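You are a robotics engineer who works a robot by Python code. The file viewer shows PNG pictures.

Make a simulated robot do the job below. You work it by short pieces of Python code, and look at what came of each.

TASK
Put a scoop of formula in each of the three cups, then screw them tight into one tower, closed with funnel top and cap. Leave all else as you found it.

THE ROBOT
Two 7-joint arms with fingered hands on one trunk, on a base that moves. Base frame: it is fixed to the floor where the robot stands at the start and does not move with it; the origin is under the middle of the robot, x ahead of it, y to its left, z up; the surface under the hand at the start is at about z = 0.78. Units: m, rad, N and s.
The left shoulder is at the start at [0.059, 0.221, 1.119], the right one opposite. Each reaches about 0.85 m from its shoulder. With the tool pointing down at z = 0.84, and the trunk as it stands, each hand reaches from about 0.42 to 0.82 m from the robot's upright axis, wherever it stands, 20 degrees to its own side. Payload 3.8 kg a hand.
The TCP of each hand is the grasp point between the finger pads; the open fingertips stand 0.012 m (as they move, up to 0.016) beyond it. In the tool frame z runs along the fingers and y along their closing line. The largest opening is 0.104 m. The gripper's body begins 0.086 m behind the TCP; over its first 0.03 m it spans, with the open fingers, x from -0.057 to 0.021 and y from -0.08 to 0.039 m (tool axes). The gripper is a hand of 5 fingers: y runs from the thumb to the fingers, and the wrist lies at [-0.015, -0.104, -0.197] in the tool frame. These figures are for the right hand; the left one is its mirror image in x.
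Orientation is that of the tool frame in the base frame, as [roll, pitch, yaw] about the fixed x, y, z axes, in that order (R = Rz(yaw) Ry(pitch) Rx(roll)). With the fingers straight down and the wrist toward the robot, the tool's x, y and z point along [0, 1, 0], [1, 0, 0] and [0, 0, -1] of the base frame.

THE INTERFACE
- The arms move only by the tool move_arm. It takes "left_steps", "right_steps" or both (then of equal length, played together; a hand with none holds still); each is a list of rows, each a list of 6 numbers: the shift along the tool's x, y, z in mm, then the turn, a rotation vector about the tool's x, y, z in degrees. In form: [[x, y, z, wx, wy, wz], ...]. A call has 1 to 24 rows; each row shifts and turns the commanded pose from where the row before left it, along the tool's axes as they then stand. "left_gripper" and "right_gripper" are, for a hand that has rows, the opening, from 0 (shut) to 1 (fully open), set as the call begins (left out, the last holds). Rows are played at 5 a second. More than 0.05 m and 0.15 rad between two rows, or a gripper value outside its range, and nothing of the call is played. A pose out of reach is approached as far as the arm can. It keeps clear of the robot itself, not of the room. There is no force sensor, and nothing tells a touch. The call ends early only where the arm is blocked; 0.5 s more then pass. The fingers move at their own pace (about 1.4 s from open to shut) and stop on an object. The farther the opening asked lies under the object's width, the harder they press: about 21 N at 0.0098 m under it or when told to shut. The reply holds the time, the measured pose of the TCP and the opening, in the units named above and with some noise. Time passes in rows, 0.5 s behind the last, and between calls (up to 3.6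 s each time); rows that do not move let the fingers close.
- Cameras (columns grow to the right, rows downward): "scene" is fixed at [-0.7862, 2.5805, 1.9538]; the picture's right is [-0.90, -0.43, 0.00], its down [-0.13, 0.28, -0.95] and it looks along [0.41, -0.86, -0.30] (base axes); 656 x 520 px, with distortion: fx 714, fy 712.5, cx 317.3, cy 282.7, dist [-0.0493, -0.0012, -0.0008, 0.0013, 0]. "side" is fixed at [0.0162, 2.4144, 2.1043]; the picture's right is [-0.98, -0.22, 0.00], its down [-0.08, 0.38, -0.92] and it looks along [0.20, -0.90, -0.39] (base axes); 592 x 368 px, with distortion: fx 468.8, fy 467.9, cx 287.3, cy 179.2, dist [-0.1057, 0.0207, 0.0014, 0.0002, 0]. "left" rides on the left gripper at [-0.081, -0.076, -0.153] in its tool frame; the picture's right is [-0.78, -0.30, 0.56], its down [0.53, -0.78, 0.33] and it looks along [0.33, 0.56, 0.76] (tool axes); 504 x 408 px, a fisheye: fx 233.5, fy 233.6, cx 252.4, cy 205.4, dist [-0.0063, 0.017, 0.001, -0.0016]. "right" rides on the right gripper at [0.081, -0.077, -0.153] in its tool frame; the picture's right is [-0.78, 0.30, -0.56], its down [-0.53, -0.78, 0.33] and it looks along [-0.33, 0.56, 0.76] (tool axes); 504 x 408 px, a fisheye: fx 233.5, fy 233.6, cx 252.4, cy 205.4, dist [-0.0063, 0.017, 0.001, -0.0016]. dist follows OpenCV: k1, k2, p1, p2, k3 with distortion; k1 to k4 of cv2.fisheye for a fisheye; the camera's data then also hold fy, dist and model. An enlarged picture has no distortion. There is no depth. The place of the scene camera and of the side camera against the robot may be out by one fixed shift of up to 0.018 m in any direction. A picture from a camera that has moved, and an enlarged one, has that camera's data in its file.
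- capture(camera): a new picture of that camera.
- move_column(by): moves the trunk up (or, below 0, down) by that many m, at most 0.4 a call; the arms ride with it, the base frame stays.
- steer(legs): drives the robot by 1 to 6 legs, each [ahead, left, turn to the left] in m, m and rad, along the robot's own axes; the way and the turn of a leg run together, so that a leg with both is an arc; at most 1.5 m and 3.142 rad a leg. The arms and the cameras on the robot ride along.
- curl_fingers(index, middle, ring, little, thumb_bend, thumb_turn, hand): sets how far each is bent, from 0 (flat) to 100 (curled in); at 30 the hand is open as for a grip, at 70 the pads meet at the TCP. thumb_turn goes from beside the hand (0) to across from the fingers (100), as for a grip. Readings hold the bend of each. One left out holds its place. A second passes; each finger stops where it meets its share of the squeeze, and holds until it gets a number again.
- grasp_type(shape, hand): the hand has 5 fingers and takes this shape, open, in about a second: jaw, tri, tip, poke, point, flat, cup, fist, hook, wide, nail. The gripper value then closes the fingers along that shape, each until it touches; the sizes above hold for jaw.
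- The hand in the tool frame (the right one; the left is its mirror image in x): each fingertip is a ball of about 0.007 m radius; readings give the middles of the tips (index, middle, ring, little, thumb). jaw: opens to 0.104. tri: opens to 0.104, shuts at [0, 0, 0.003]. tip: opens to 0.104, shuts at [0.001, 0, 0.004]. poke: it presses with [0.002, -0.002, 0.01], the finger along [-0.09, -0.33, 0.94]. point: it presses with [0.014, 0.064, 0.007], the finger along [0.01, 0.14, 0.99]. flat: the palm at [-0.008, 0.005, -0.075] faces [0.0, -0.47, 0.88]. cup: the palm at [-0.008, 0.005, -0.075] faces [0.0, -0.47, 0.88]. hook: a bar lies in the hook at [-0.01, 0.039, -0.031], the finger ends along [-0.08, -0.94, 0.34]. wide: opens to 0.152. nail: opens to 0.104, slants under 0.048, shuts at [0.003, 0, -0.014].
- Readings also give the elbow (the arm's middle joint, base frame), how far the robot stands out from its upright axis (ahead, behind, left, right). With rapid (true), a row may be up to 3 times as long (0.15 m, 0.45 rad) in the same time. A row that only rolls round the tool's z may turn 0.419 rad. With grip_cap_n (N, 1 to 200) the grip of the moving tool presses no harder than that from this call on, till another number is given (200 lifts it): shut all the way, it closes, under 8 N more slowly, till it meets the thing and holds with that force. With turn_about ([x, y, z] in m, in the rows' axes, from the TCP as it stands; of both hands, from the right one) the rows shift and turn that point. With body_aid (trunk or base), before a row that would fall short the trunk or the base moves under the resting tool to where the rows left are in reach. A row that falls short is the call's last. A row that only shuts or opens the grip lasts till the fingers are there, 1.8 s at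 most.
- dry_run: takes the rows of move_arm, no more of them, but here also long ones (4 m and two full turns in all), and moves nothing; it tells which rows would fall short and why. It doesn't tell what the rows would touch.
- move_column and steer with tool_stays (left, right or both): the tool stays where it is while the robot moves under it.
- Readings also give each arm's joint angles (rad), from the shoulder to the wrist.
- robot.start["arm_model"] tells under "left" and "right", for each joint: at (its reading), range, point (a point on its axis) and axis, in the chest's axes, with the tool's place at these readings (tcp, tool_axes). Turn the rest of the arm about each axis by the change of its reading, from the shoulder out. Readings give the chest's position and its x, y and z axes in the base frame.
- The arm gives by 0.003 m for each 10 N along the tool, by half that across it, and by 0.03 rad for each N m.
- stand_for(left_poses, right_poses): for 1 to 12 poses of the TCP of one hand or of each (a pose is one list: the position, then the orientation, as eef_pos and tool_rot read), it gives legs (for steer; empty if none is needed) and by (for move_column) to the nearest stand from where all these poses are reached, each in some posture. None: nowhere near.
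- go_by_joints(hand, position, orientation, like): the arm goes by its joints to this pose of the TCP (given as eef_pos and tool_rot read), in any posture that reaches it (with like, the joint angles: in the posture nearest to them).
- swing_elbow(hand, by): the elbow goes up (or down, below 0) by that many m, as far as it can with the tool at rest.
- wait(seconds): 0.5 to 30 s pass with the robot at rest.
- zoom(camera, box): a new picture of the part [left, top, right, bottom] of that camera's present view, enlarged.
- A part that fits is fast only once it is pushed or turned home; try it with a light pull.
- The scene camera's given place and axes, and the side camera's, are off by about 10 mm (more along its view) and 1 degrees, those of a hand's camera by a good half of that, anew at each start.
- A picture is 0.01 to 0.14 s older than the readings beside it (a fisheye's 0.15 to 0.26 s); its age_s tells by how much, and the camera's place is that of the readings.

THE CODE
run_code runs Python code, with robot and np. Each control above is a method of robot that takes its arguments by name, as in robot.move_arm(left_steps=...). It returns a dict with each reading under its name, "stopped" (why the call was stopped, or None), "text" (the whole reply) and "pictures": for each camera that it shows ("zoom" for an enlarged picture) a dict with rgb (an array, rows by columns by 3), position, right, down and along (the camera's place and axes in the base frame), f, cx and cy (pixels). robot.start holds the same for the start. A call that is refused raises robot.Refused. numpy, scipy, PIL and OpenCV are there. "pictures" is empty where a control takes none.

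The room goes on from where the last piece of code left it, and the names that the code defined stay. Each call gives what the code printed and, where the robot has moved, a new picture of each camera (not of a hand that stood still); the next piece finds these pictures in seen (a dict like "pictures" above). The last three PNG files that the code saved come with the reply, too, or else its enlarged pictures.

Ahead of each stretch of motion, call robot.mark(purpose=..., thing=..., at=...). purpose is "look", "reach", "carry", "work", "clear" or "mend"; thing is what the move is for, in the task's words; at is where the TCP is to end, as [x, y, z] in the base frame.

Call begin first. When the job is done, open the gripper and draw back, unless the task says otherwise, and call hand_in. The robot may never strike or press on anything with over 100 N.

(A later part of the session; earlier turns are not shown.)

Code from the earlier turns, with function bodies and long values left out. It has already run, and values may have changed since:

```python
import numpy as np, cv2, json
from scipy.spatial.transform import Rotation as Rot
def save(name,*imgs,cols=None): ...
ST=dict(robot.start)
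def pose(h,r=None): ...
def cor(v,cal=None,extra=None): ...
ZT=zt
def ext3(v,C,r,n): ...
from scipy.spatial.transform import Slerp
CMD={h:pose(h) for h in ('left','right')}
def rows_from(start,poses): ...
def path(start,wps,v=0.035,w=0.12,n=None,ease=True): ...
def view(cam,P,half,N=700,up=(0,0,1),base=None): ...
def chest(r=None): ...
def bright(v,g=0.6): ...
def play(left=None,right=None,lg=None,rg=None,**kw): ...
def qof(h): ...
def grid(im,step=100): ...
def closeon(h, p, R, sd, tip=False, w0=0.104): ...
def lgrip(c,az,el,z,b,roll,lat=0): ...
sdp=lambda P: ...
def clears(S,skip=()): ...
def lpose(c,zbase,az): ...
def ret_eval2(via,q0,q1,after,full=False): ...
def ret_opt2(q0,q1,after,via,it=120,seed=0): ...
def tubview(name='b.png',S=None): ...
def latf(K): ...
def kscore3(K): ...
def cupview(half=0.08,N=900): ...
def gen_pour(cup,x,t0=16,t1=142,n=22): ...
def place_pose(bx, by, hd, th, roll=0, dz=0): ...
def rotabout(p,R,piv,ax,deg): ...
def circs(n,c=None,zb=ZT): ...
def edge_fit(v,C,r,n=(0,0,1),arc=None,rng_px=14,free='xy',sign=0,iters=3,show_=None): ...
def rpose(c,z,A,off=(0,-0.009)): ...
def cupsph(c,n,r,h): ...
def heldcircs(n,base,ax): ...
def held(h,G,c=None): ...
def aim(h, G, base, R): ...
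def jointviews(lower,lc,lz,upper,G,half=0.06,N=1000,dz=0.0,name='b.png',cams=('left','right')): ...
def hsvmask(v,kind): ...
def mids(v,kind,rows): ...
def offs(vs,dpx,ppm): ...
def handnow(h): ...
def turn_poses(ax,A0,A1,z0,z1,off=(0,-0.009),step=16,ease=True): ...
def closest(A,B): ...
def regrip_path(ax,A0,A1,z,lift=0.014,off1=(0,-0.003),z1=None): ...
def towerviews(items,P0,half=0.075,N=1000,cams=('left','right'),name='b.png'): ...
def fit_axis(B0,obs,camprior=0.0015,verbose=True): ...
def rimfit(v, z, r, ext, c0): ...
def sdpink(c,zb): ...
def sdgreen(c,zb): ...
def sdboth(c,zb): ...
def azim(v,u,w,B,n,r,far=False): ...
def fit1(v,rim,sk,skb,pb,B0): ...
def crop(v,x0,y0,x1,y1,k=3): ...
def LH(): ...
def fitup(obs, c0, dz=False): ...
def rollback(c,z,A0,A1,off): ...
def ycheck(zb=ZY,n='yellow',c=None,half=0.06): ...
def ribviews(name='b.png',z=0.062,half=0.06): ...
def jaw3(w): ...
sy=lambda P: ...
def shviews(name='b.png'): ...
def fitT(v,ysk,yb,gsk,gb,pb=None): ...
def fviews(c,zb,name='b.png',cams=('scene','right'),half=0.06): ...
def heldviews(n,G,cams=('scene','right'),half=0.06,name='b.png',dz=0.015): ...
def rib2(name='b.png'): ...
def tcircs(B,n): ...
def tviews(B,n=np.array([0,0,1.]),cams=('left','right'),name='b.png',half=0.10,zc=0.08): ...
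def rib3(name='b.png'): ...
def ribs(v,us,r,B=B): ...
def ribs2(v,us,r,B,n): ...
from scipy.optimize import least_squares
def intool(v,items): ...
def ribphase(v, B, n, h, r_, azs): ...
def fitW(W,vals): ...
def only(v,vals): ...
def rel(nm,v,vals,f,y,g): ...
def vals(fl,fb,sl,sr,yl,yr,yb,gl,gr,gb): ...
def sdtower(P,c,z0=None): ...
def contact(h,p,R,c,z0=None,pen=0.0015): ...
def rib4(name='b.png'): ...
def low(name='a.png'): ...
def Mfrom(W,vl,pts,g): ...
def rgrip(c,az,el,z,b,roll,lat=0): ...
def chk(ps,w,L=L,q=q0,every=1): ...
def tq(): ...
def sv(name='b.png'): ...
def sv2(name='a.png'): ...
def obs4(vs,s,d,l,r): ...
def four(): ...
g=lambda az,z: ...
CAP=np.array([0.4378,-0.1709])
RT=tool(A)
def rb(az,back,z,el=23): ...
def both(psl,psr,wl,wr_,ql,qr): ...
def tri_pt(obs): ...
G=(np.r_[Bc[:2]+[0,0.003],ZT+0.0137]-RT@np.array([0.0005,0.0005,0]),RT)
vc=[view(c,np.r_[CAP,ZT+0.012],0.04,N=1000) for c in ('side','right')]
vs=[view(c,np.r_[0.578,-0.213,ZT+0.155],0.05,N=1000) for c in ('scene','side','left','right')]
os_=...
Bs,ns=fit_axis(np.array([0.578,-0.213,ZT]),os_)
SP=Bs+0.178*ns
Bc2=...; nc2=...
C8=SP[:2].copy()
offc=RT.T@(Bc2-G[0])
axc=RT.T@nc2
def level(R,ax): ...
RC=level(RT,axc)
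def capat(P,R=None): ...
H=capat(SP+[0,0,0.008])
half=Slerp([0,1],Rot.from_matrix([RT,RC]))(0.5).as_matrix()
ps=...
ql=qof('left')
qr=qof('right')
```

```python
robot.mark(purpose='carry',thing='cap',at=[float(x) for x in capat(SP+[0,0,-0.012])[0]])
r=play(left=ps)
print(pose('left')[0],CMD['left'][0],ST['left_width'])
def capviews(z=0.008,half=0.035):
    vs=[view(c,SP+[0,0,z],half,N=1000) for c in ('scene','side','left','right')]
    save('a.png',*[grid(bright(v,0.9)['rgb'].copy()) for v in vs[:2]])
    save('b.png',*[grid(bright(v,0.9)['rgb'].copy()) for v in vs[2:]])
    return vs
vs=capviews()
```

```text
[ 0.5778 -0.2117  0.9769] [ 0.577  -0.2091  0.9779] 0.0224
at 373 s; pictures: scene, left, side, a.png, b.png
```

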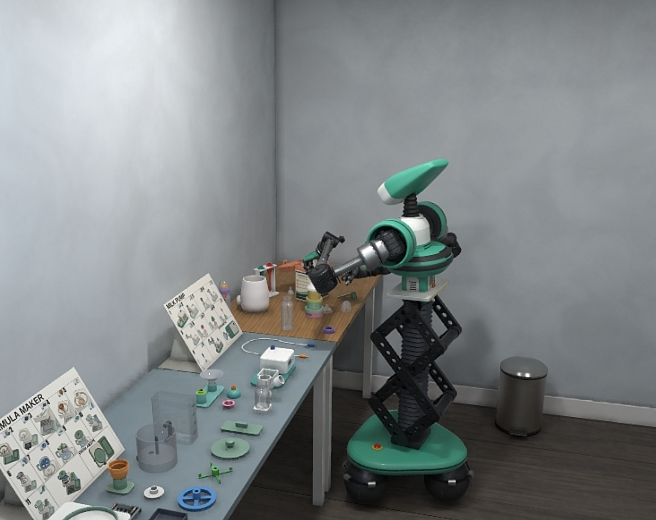

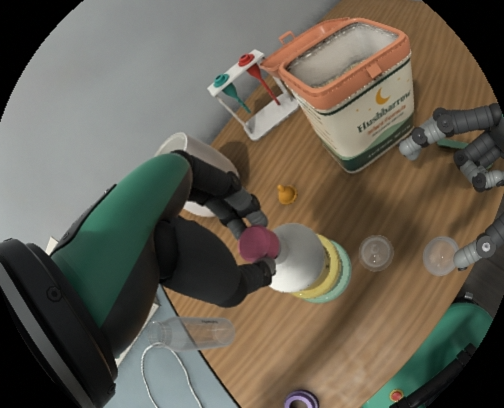

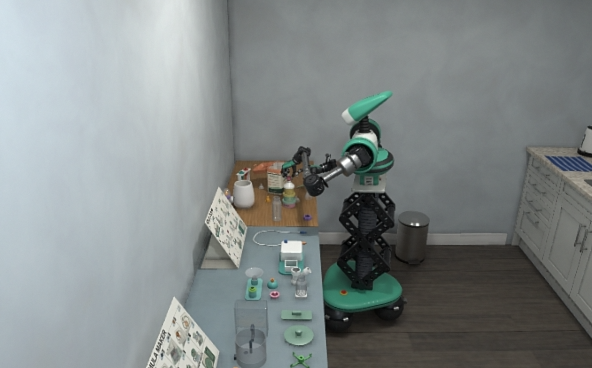

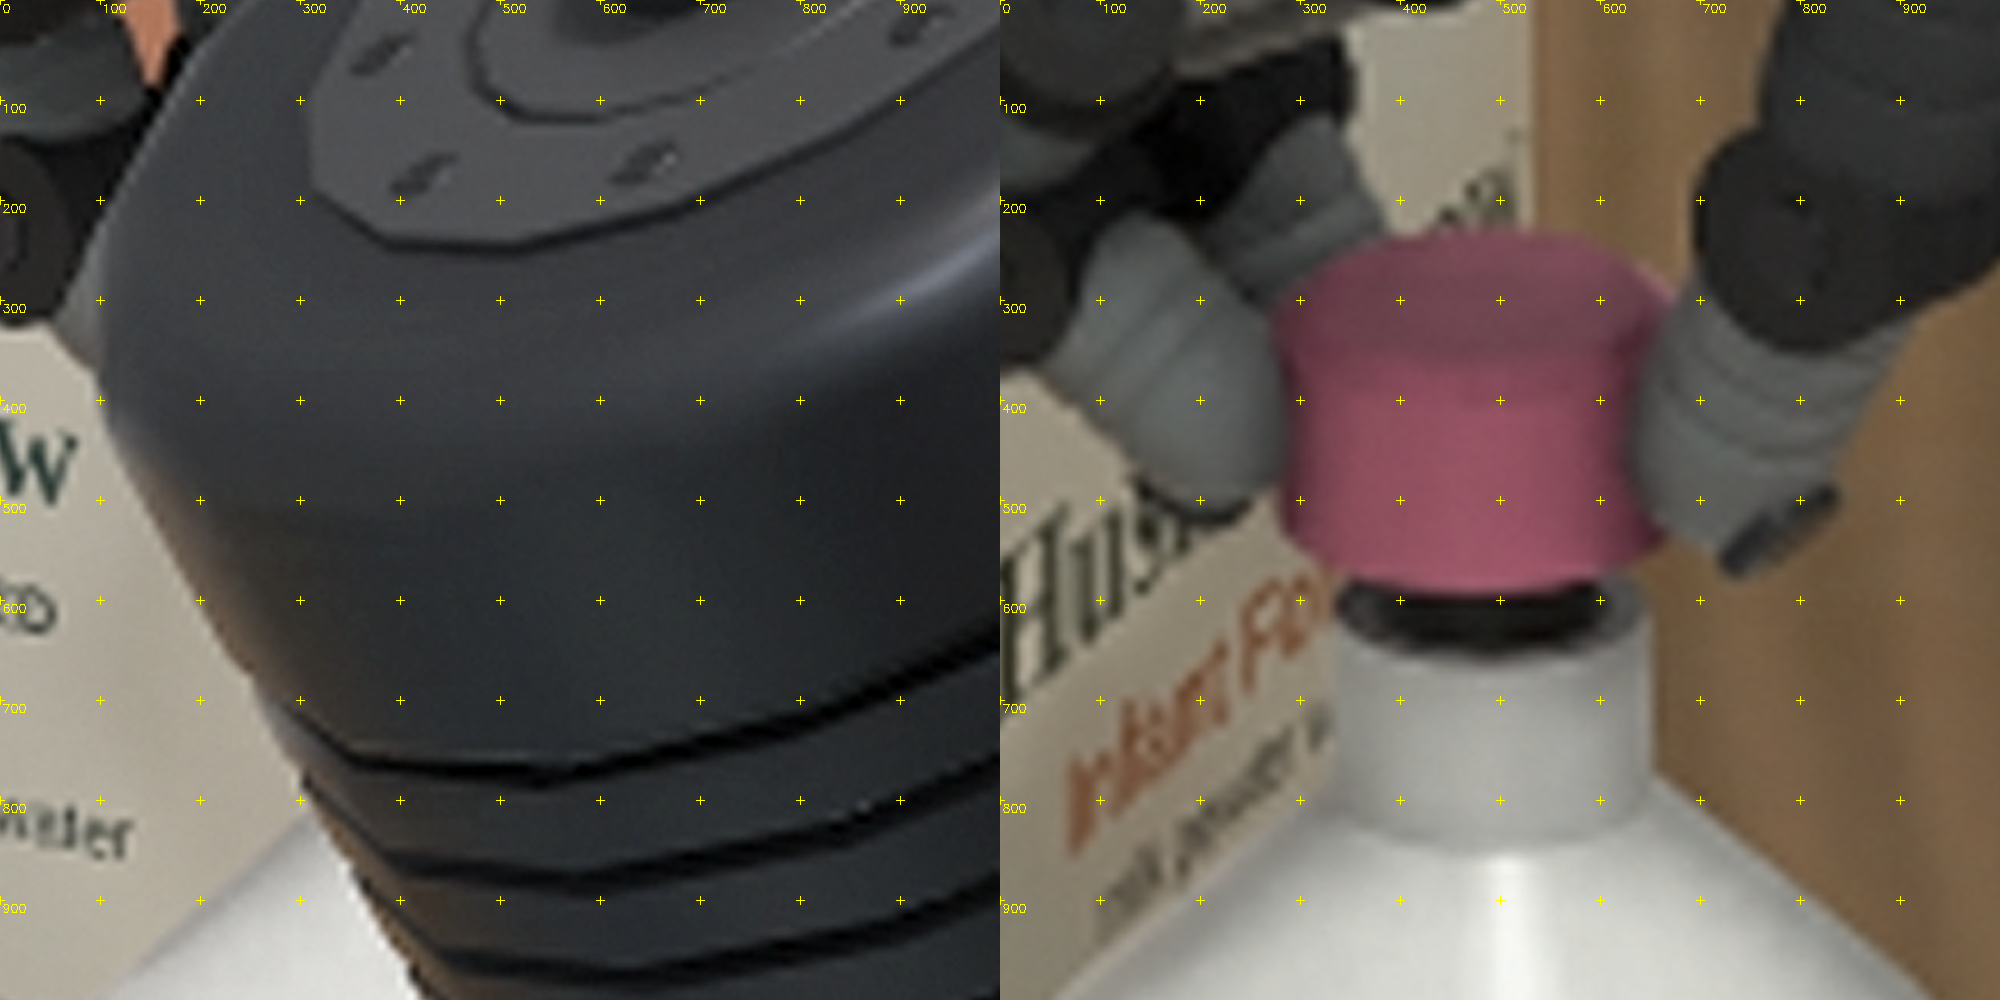

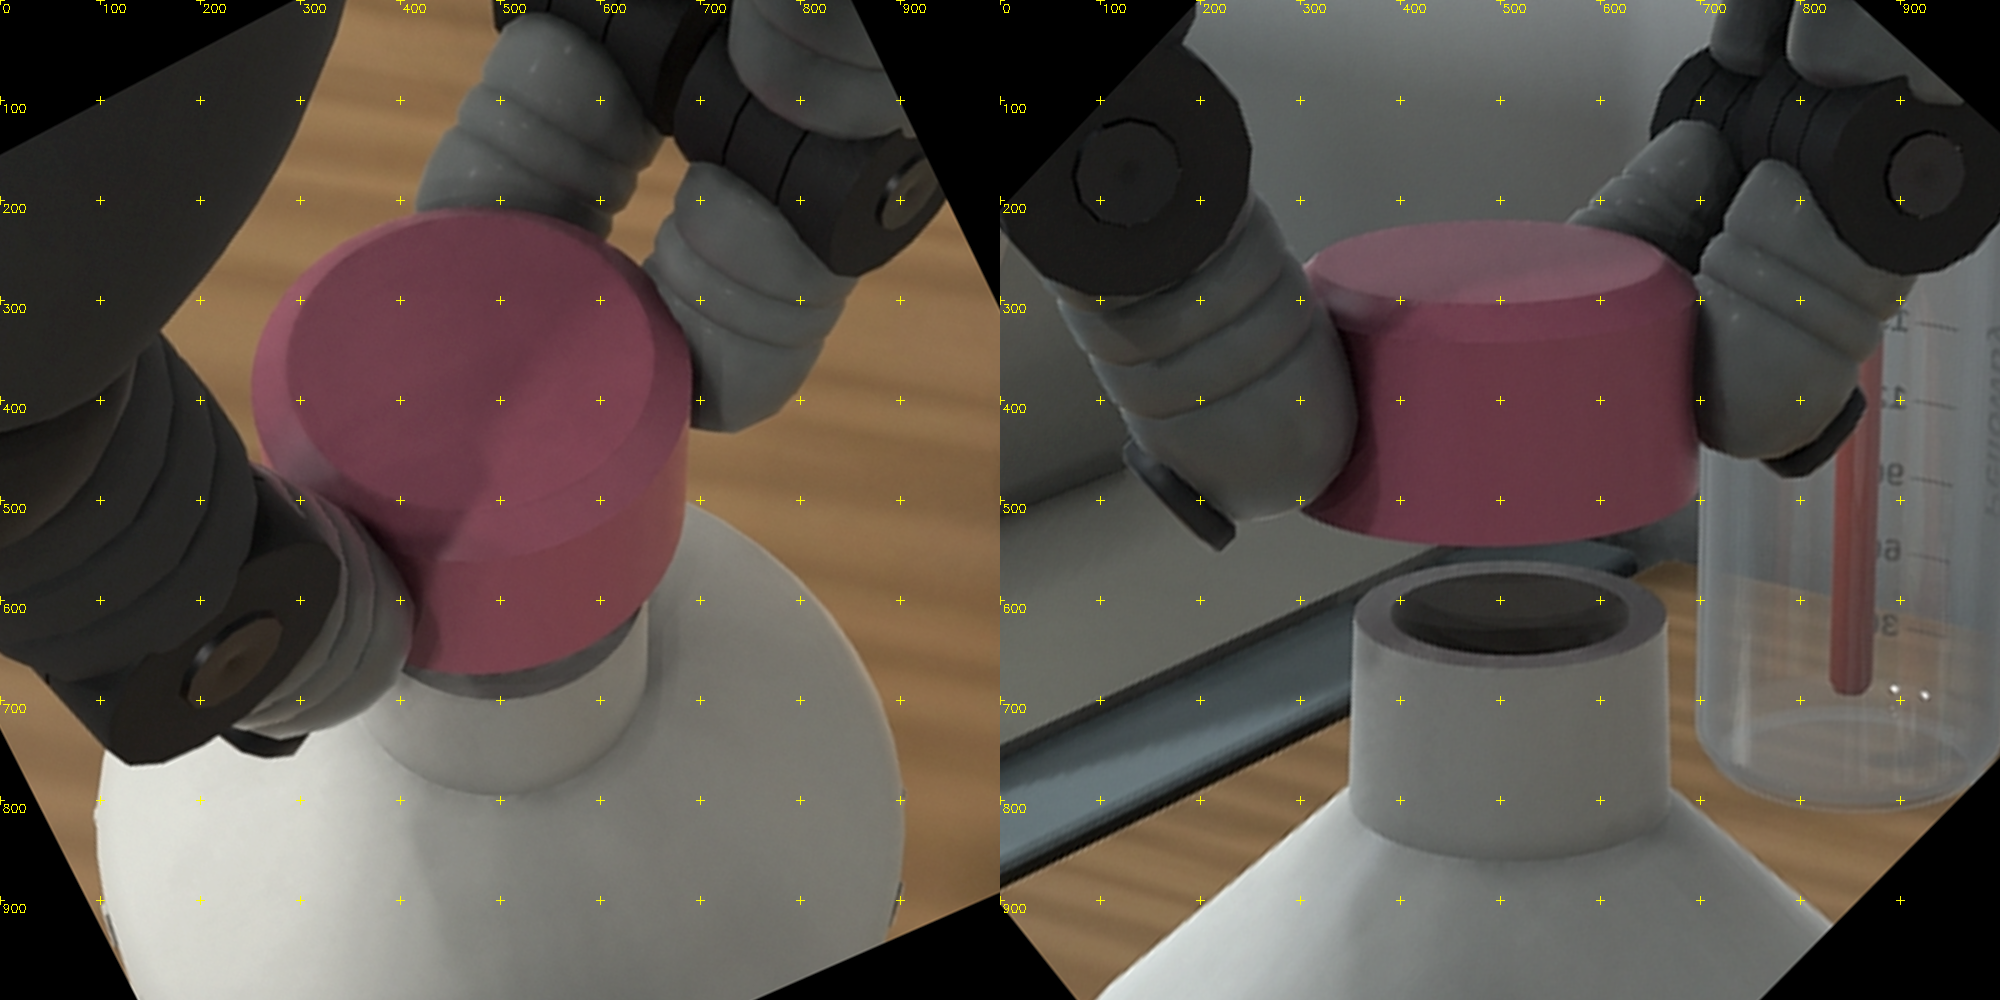

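```python
def relfit(ocap,osp):
    V=[]
    for o in ocap+osp:
        if not any(o[0] is v for v in V): V.append(o[0])
    cs=[cor(v) for v in V]; Z=np.array([0,0,1.])
    def f(x):
        n=np.array([x[3],x[4],1.]); n/=np.linalg.norm(n); out=[]
        for grp,B_,n_ in ((ocap,SP+x[:3],n),(osp,SP,Z)):
            for v,h,r_,val in grp:
                k=[i for i,u in enumerate(V) if u is v][0]
                if grp is ocap and h>0.0155: h=h+x[5]; r_=r_+x[6]
                C=B_+h*n_+x[7+3*k:10+3*k]; e=ext3(cs[k],C,r_,n_); s=cs[k]['f']/np.linalg.norm(C-cs[k]['position'])*0.0002
                out+=[(e[i]-val[i])/s for i in range(4) if val[i] is not None]
        return np.r_[out,x[5:7]/0.0005,x[7:]/0.002]
    s=least_squares(f,np.zeros(7+3*len(V)),x_scale=[0.001]*3+[0.02]*2+[0.001]*(2+3*len(V))); x=s.x
    print('res',np.round(s.fun[:-2-3*len(V)],1)); print('cap base - spout top mm',np.round(x[:3]*1e3,1),'lean',np.round(np.degrees(x[3:5]),1),'top',np.round(x[5:7]*1e3,1),'cam',np.round(x[7:]*1e3,1))
    n=np.array([x[3],x[4],1.]); return x[:3],n/np.linalg.norm(n)
dC,nC=relfit([(vs[1],0.014,0.0146,[272,None,None,None]),(vs[1],0,0.0146,[None,None,None,596]),(vs[1],0.016,0.0121,[None,None,231,357]),
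 (vs[2],0.014,0.0146,[251,693,None,561]),(vs[2],0.016,0.0121,[286,654,212,511]),(vs[2],0,0.0146,[None,None,None,676]),
 (vs[3],0.016,0.0121,[313,666,221,303]),(vs[3],0.014,0.0146,[None,None,None,343]),(vs[3],0,0.0146,[None,701,None,546])],
 [(vs[1],0,0.0111,[333,651,None,668]),(vs[1],-0.014,0.0114,[None,None,None,852]),(vs[2],0,0.0111,[None,649,None,698]),(vs[2],-0.014,0.0114,[None,646,None,795]),(vs[2],-0.038,0.0342,[97,905,None,None]),(vs[3],0,0.0111,[353,667,562,669]),(vs[3],-0.014,0.0114,[349,671,None,861])])
```

```text
res [ 0.5 -2.4 -2.1  1.7 -1.1 -0.9 -0.4 -0.8 -0.4  1.1 -1.3 -0.3  1.2  1.1  0.2  0.4  0.9 -0.3  1.6 -0.  -0.4  1.1  1.7  0.6  1.1  0.6 -0.2  0.9  1.  -1.   0.4
 -1.7 -0.9 -0.6 -0.8 -0.6]
cap base - spout top mm [-0.2  1.7  8.6] lean [1.6 1. ] top [ 0.2 -0. ] cam [ 0.6 -0.1 -0.4  0.1  0.2 -1.3 -1.5 -2.5  0.8]
at 373 s; pictures: none, as the robot has not moved
```

```python
p,R=CMD['left']; offc=R.T@(SP+dC-p); axc=R.T@nC; RC=level(R,axc)
ps=[capat(SP+[0,0.0005,0.006]),capat(SP+[0,0,0.0035]),capat(SP+[0,0,0.0015]),capat(SP+[0,0,-0.0005]),capat(SP+[0,0,-0.0025])]
r=play(left=ps)
print(pose('left')[0],CMD['left'][0],ST['left_width'])
vs=capviews(0.0)
```

```text
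[ 0.5772 -0.2124  0.9661] [ 0.5769 -0.2111  0.9668] 0.0224
at 375 s; pictures: scene, left, side, a.png, b.png
```

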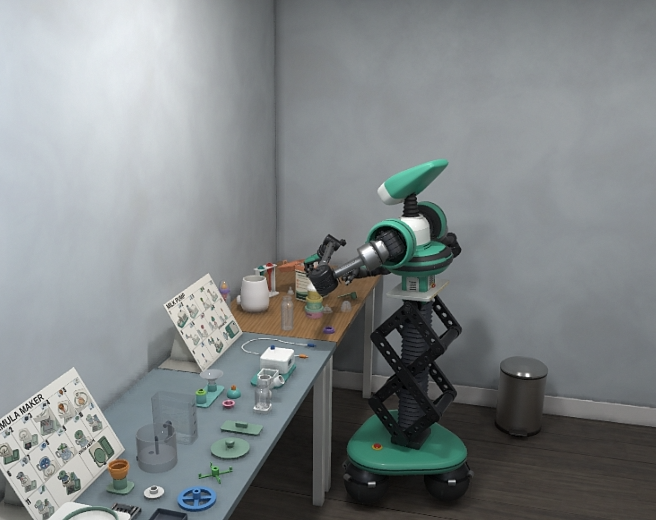

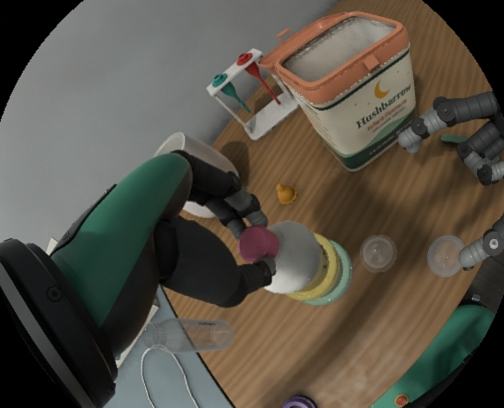

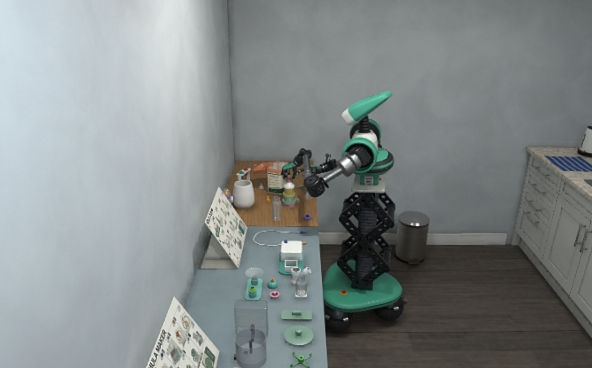

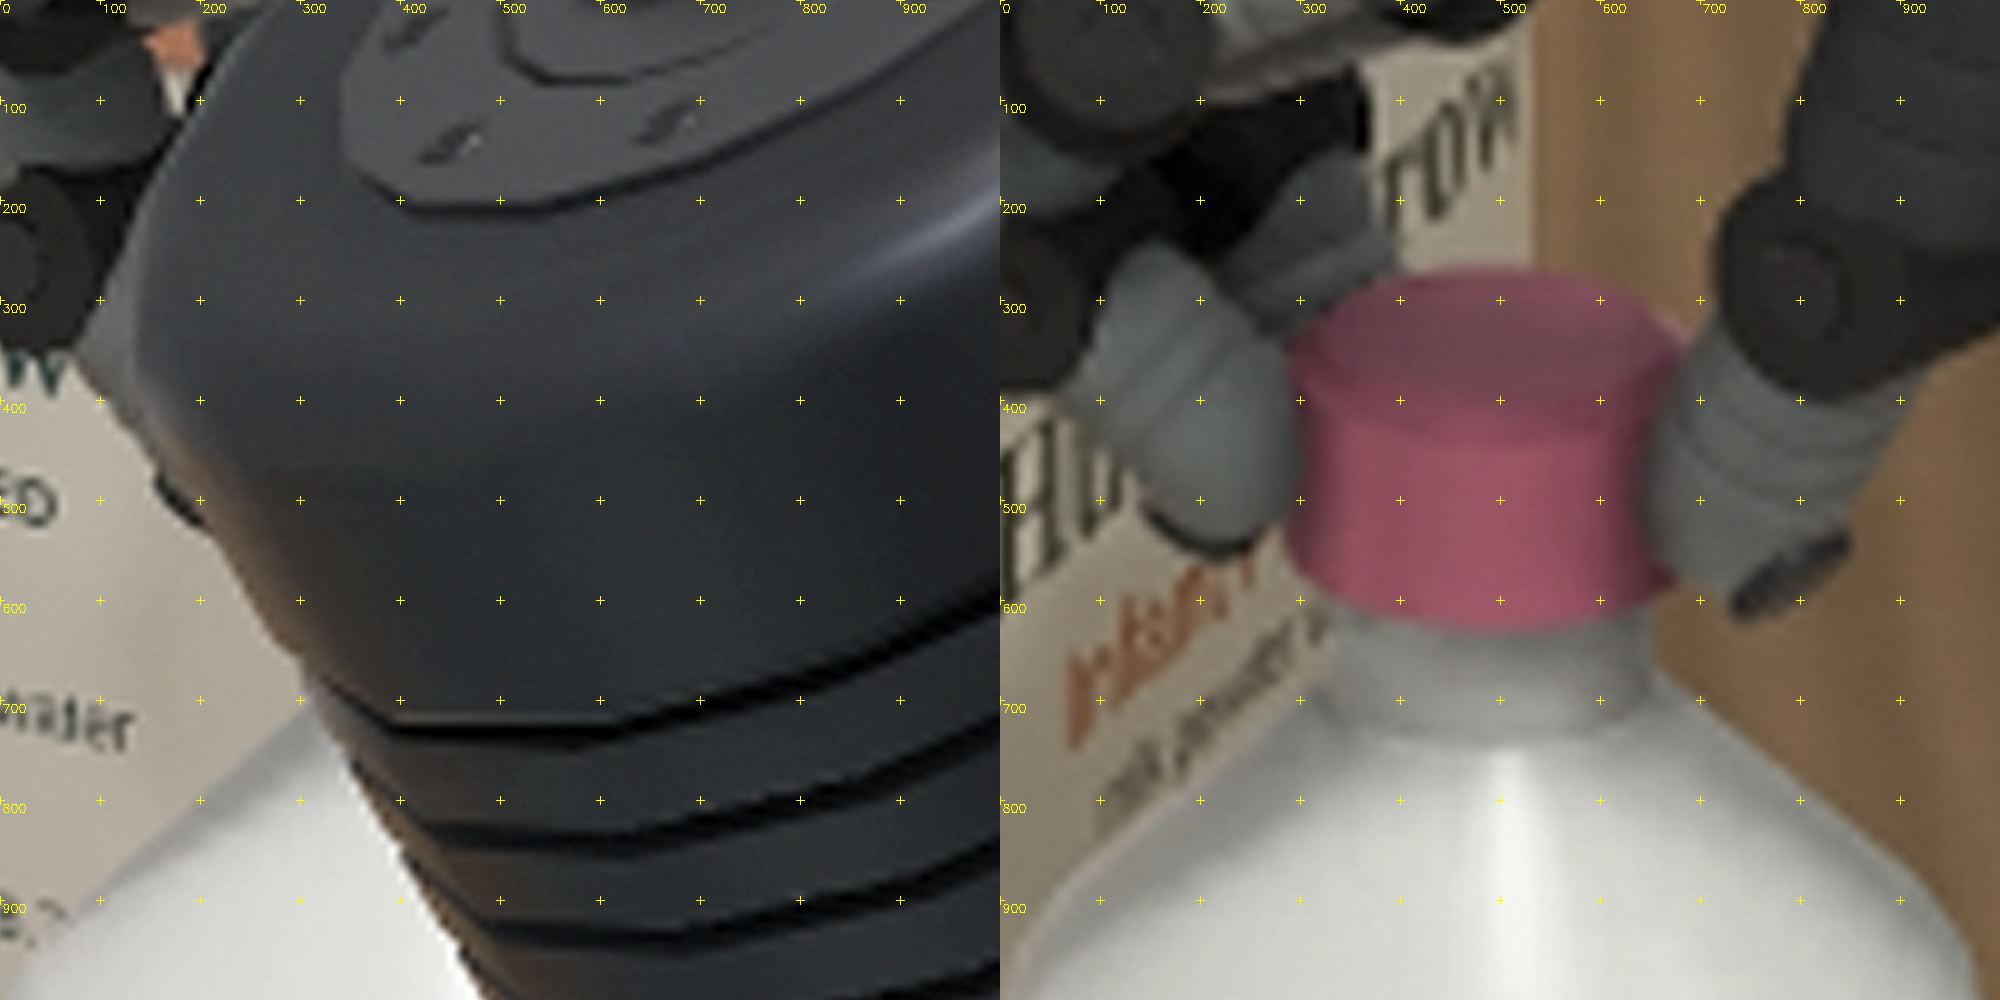

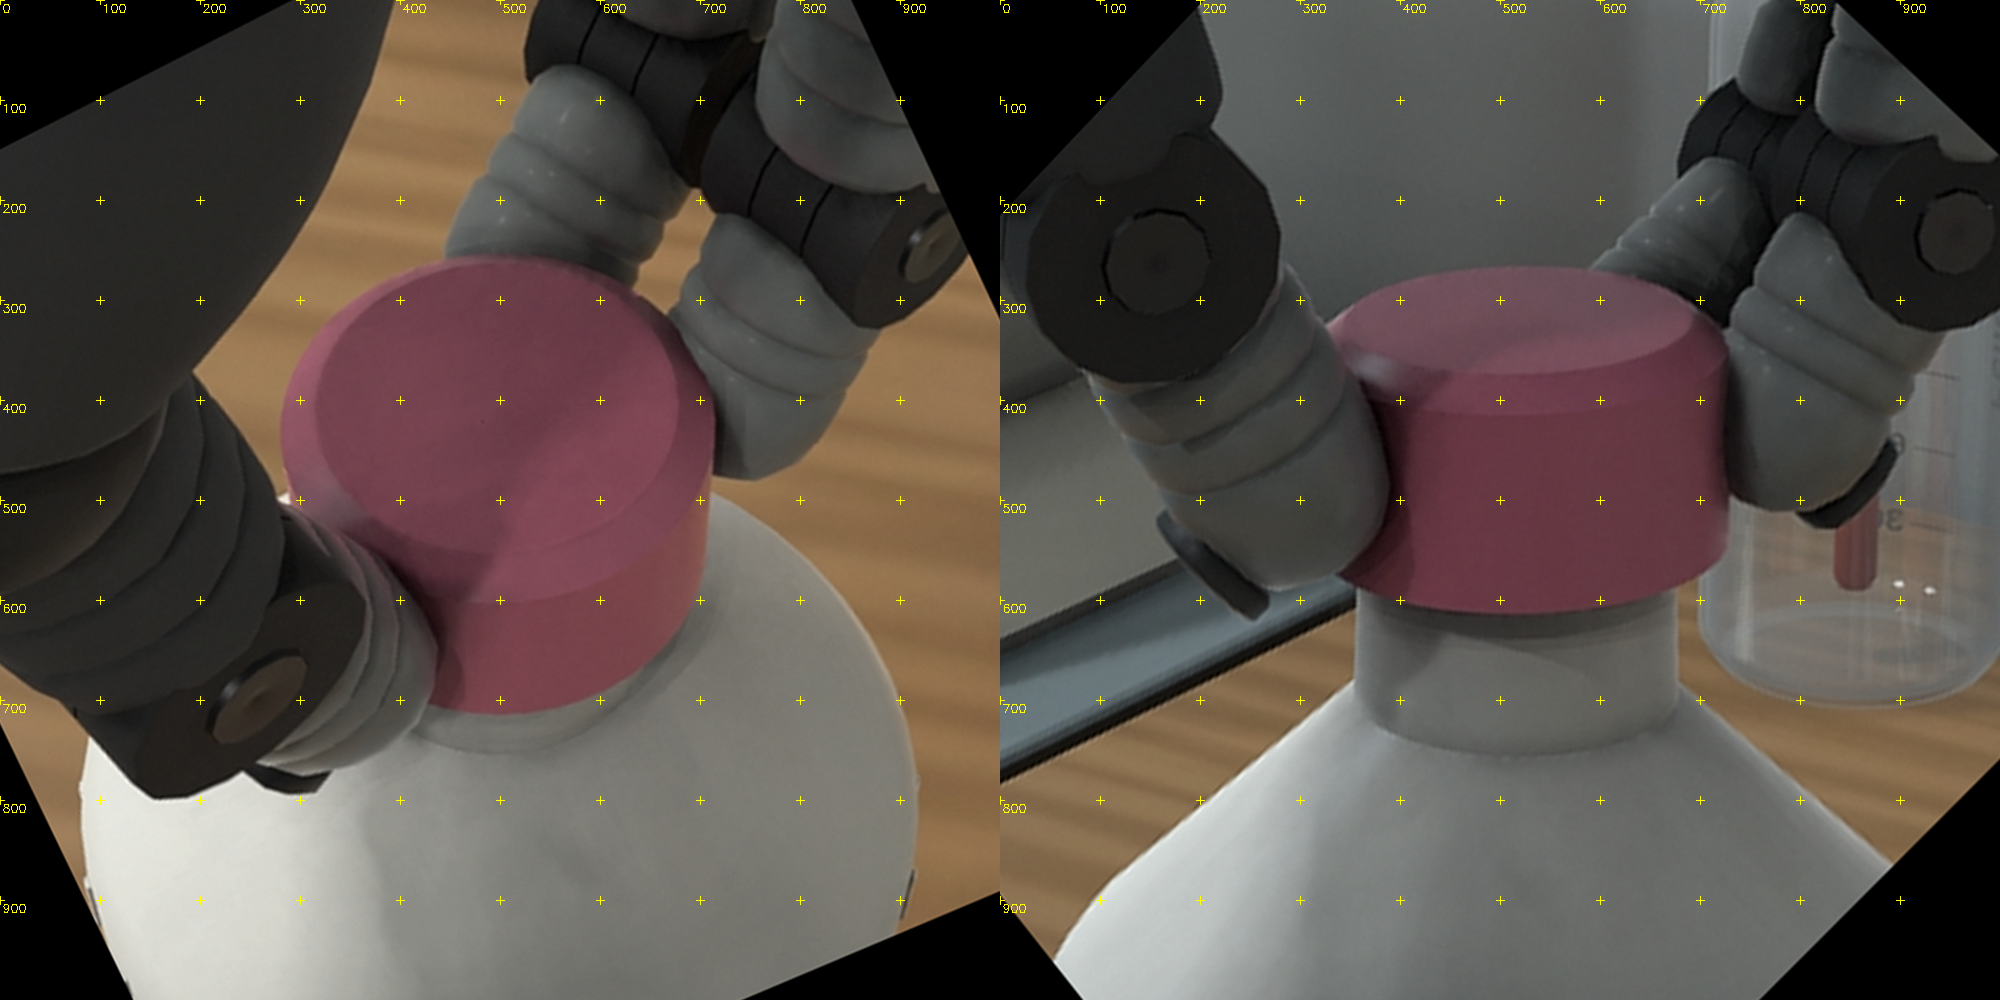

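```python
robot.mark(purpose='work',thing='cap (press home on the funnel top)',at=[float(x) for x in capat(SP+[0,0,-0.014])[0]])
ps=[capat(SP+[0,0.0002,z]) for z in (-0.005,-0.008,-0.011,-0.0135,-0.0155,-0.017)]
r=play(left=ps)
print(pose('left')[0],CMD['left'][0],ST['left_width'],ST['left_fingertips'])
vs=capviews(-0.005)
```

```text
[ 0.5769 -0.2136  0.9571] [ 0.5769 -0.2109  0.9523] 0.0221 [[-0.0084, 0.0178, 0.004], [0.0091, 0.0179, 0.0039], [0.0244, -0.0034, -0.066], [0.0374, -0.0063, -0.0712], [-0.0002, -0.0171, 0.0028]]
at 376 s; pictures: scene, left, side, a.png, b.png
```

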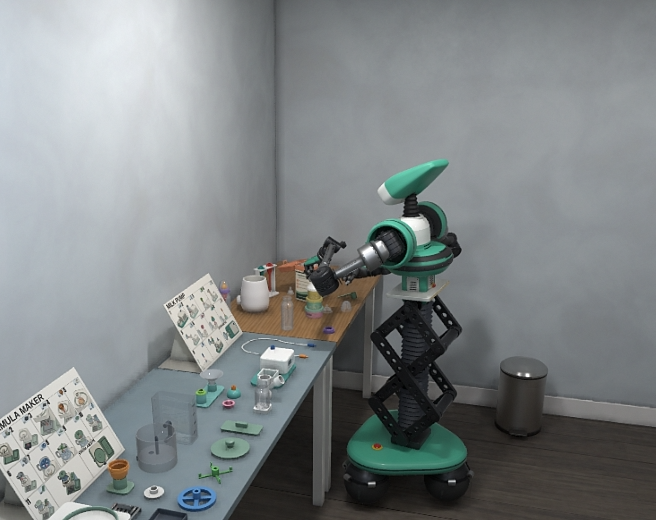

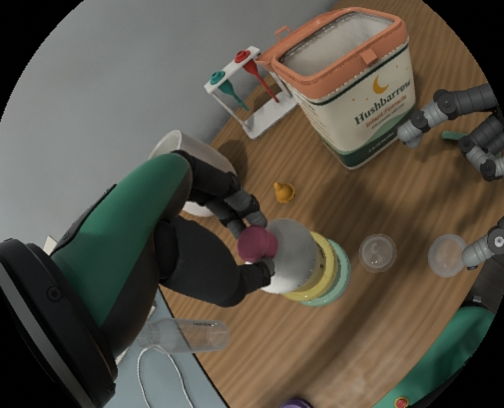

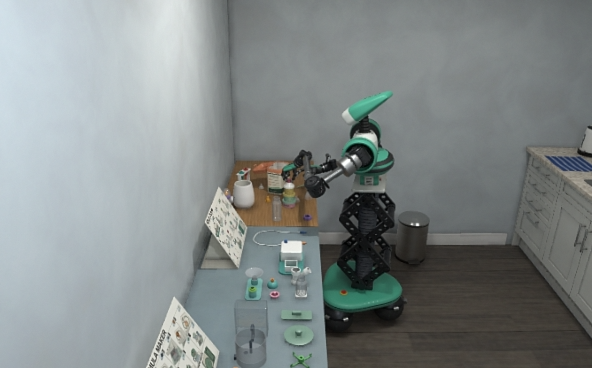

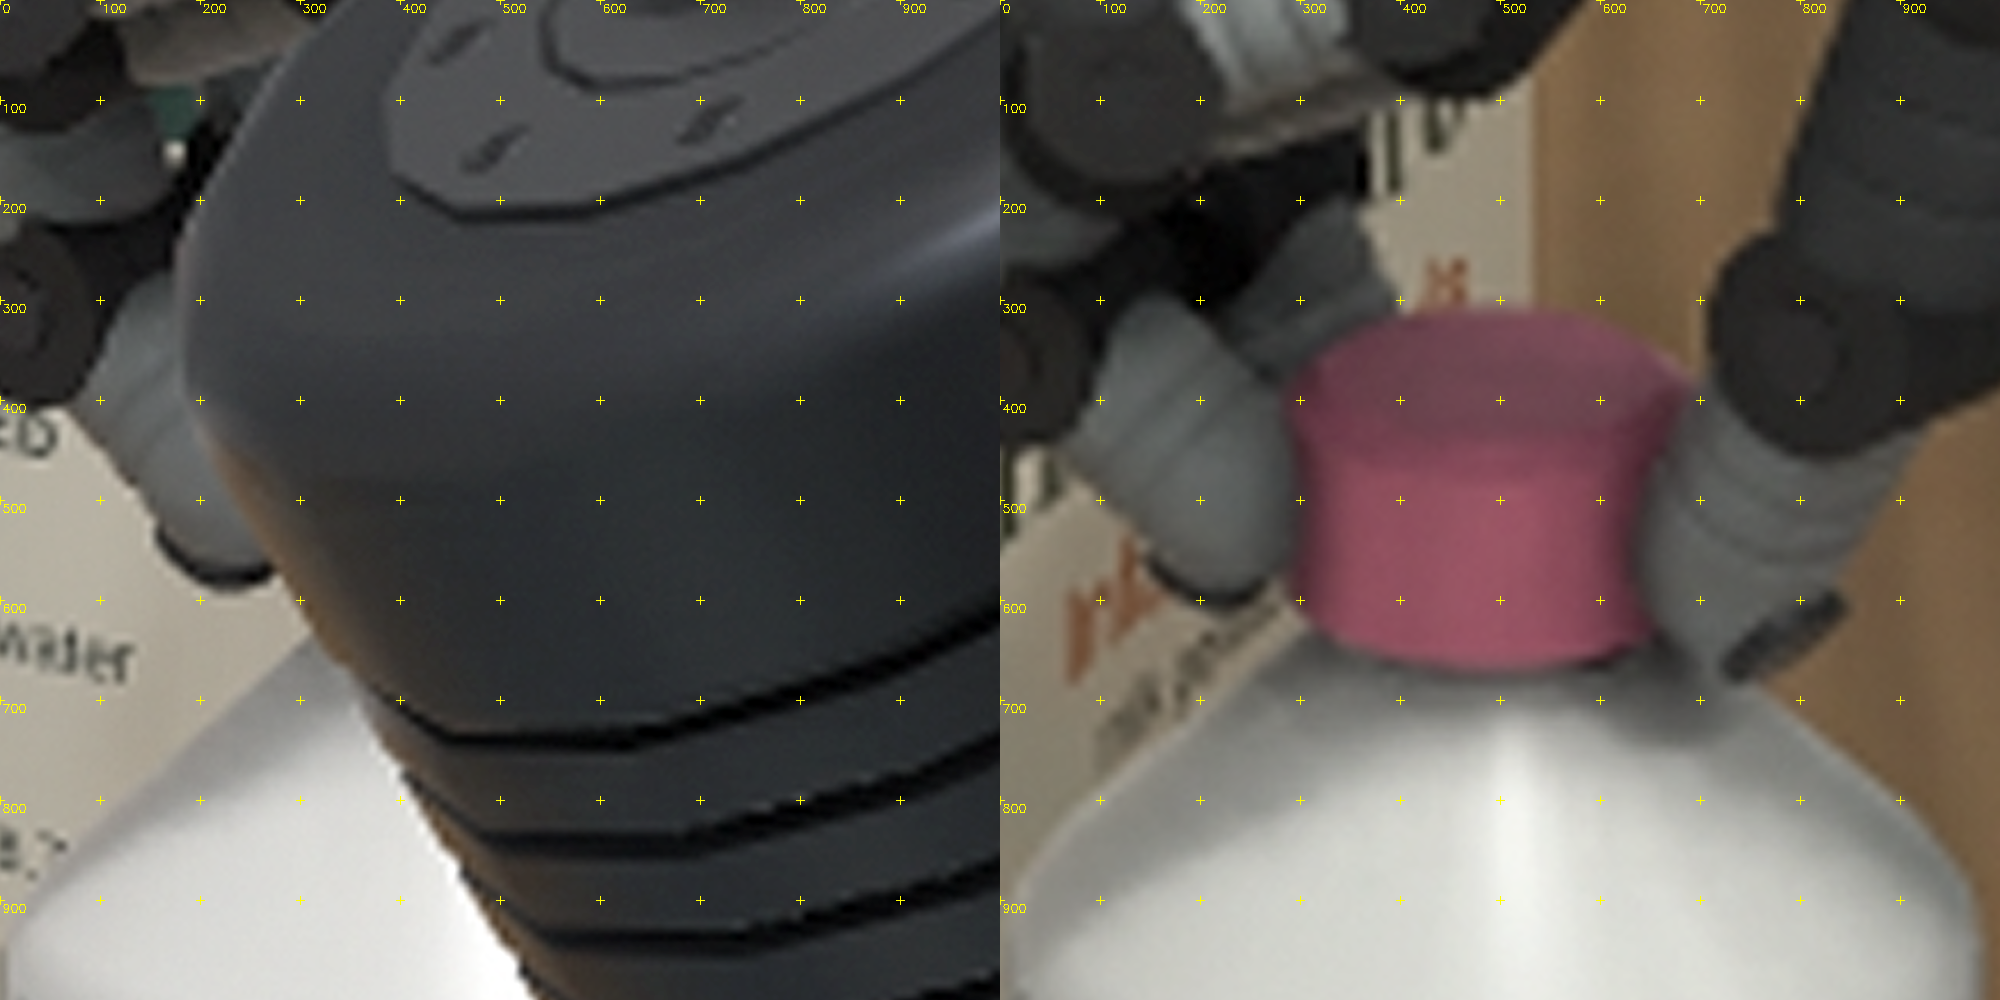

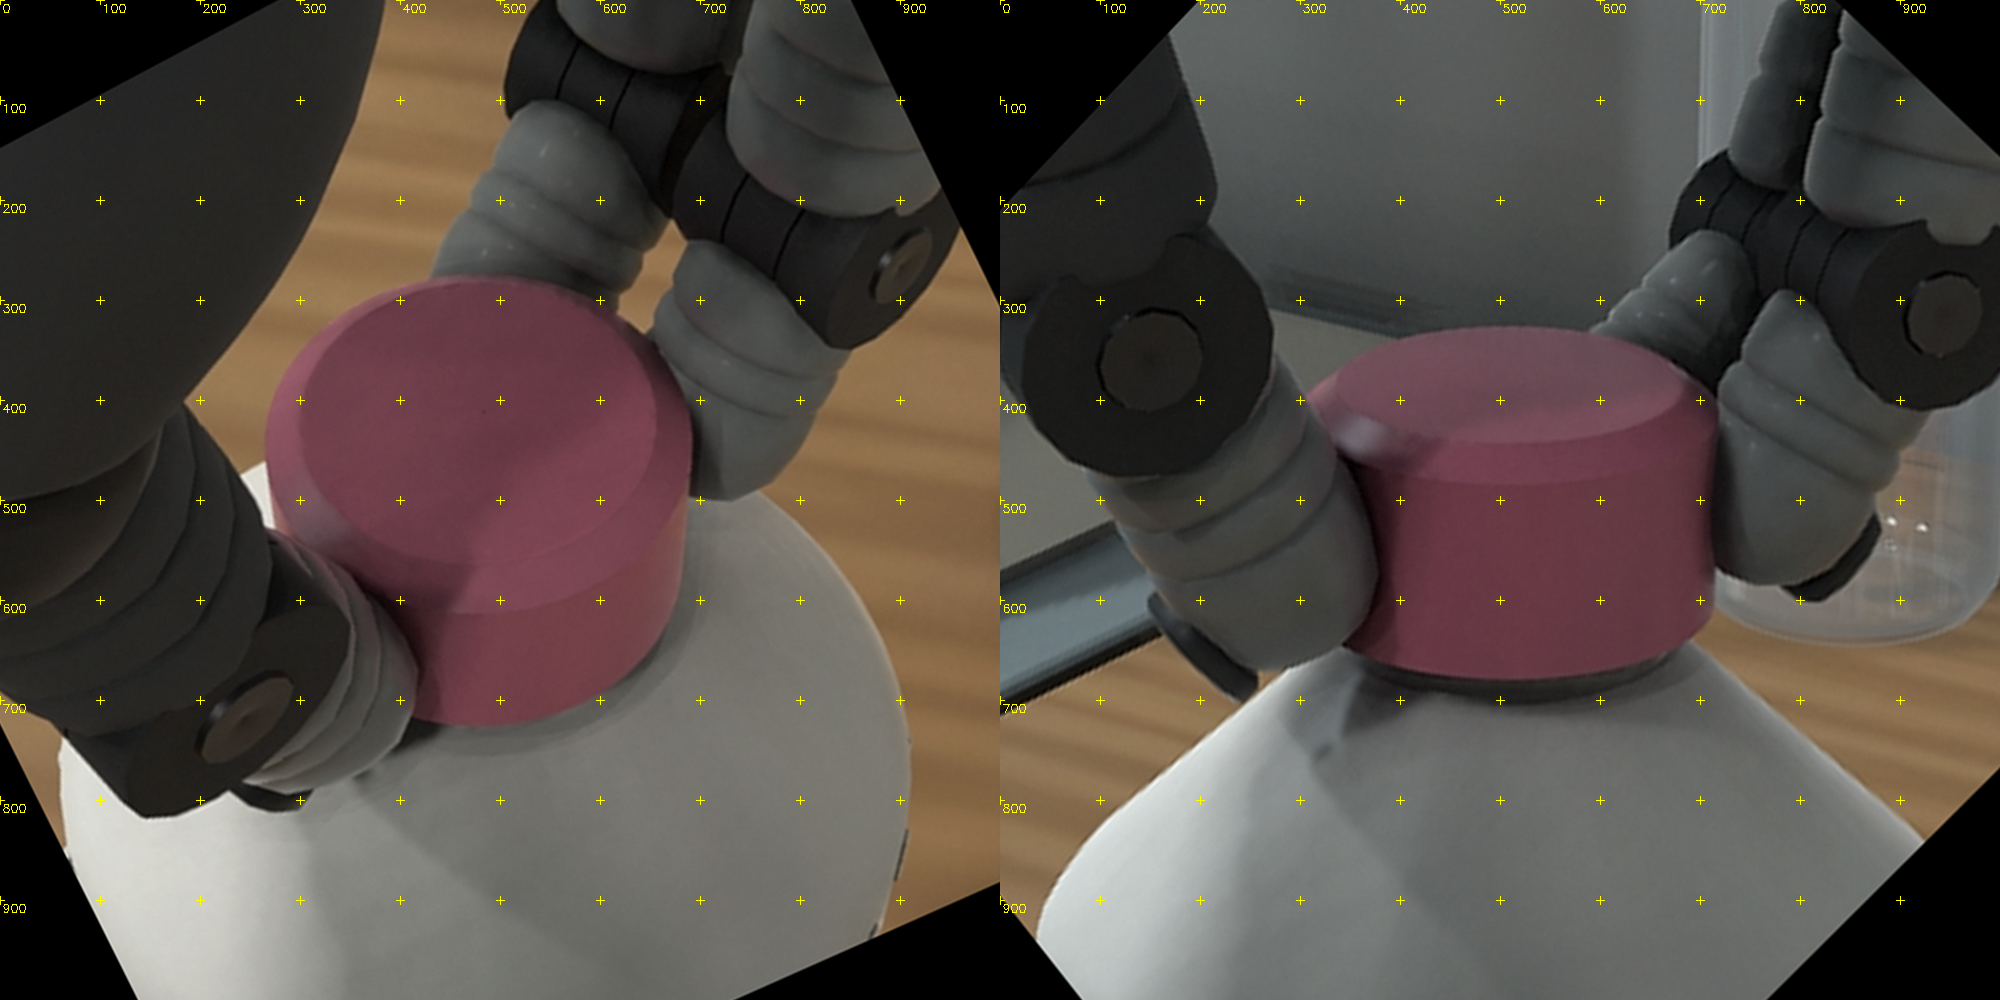

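```python
dC,nC=relfit([(vs[1],0.014,0.0146,[283,None,None,485]),(vs[1],0,0.0146,[None,None,None,672]),(vs[1],0.016,0.0121,[None,None,309,None]),
 (vs[2],0.014,0.0146,[265,693,None,615]),(vs[2],0.016,0.0121,[299,657,279,566]),(vs[2],0,0.0146,[None,None,None,726]),
 (vs[3],0.016,0.0121,[336,683,326,443]),(vs[3],0.014,0.0146,[None,719,None,484]),(vs[3],0,0.0146,[None,715,None,679])],
 [(vs[1],-0.039,0.0342,[6,981,None,None]),(vs[2],-0.038,0.0342,[59,912,None,None]),(vs[3],-0.014,0.0114,[None,None,None,703]),(vs[3],-0.037,0.0342,[36,None,None,None])])
ps=[capat(SP+[0,0.0002,z]) for z in (-0.019,-0.0205,-0.0215)]
r=play(left=ps)
print(pose('left')[0],CMD['left'][0],ST['left_width'],ST['left_fingertips'])
vs=capviews(-0.005)
```

```text
res [ 0.   0.3 -0.6  0.2 -0.8  0.4 -0.1 -0.3  0.2  0.3 -0.5  0.3 -0.1  0.1 -0.1  0.1  0.1  0.4  0.4 -0.2  0.4 -0.4  0.5  0.1 -0.2 -0.5]
cap base - spout top mm [  0.1  -0.1 -10.7] lean [-0.6 -0. ] top [ 0. -0.] cam [ 0.4  0.7 -0.7 -0.5  1.3 -1.   1.   0.1 -1.8]
[ 0.5783 -0.2142  0.9541] [ 0.5769 -0.2109  0.9478] 0.0221 [[-0.0086, 0.0179, 0.0031], [0.0076, 0.0179, 0.0046], [0.0244, -0.0034, -0.066], [0.0374, -0.0063, -0.0712], [0.0001, -0.0182, 0.0027]]
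at 377 s; pictures: scene, side, a.png, b.png
```

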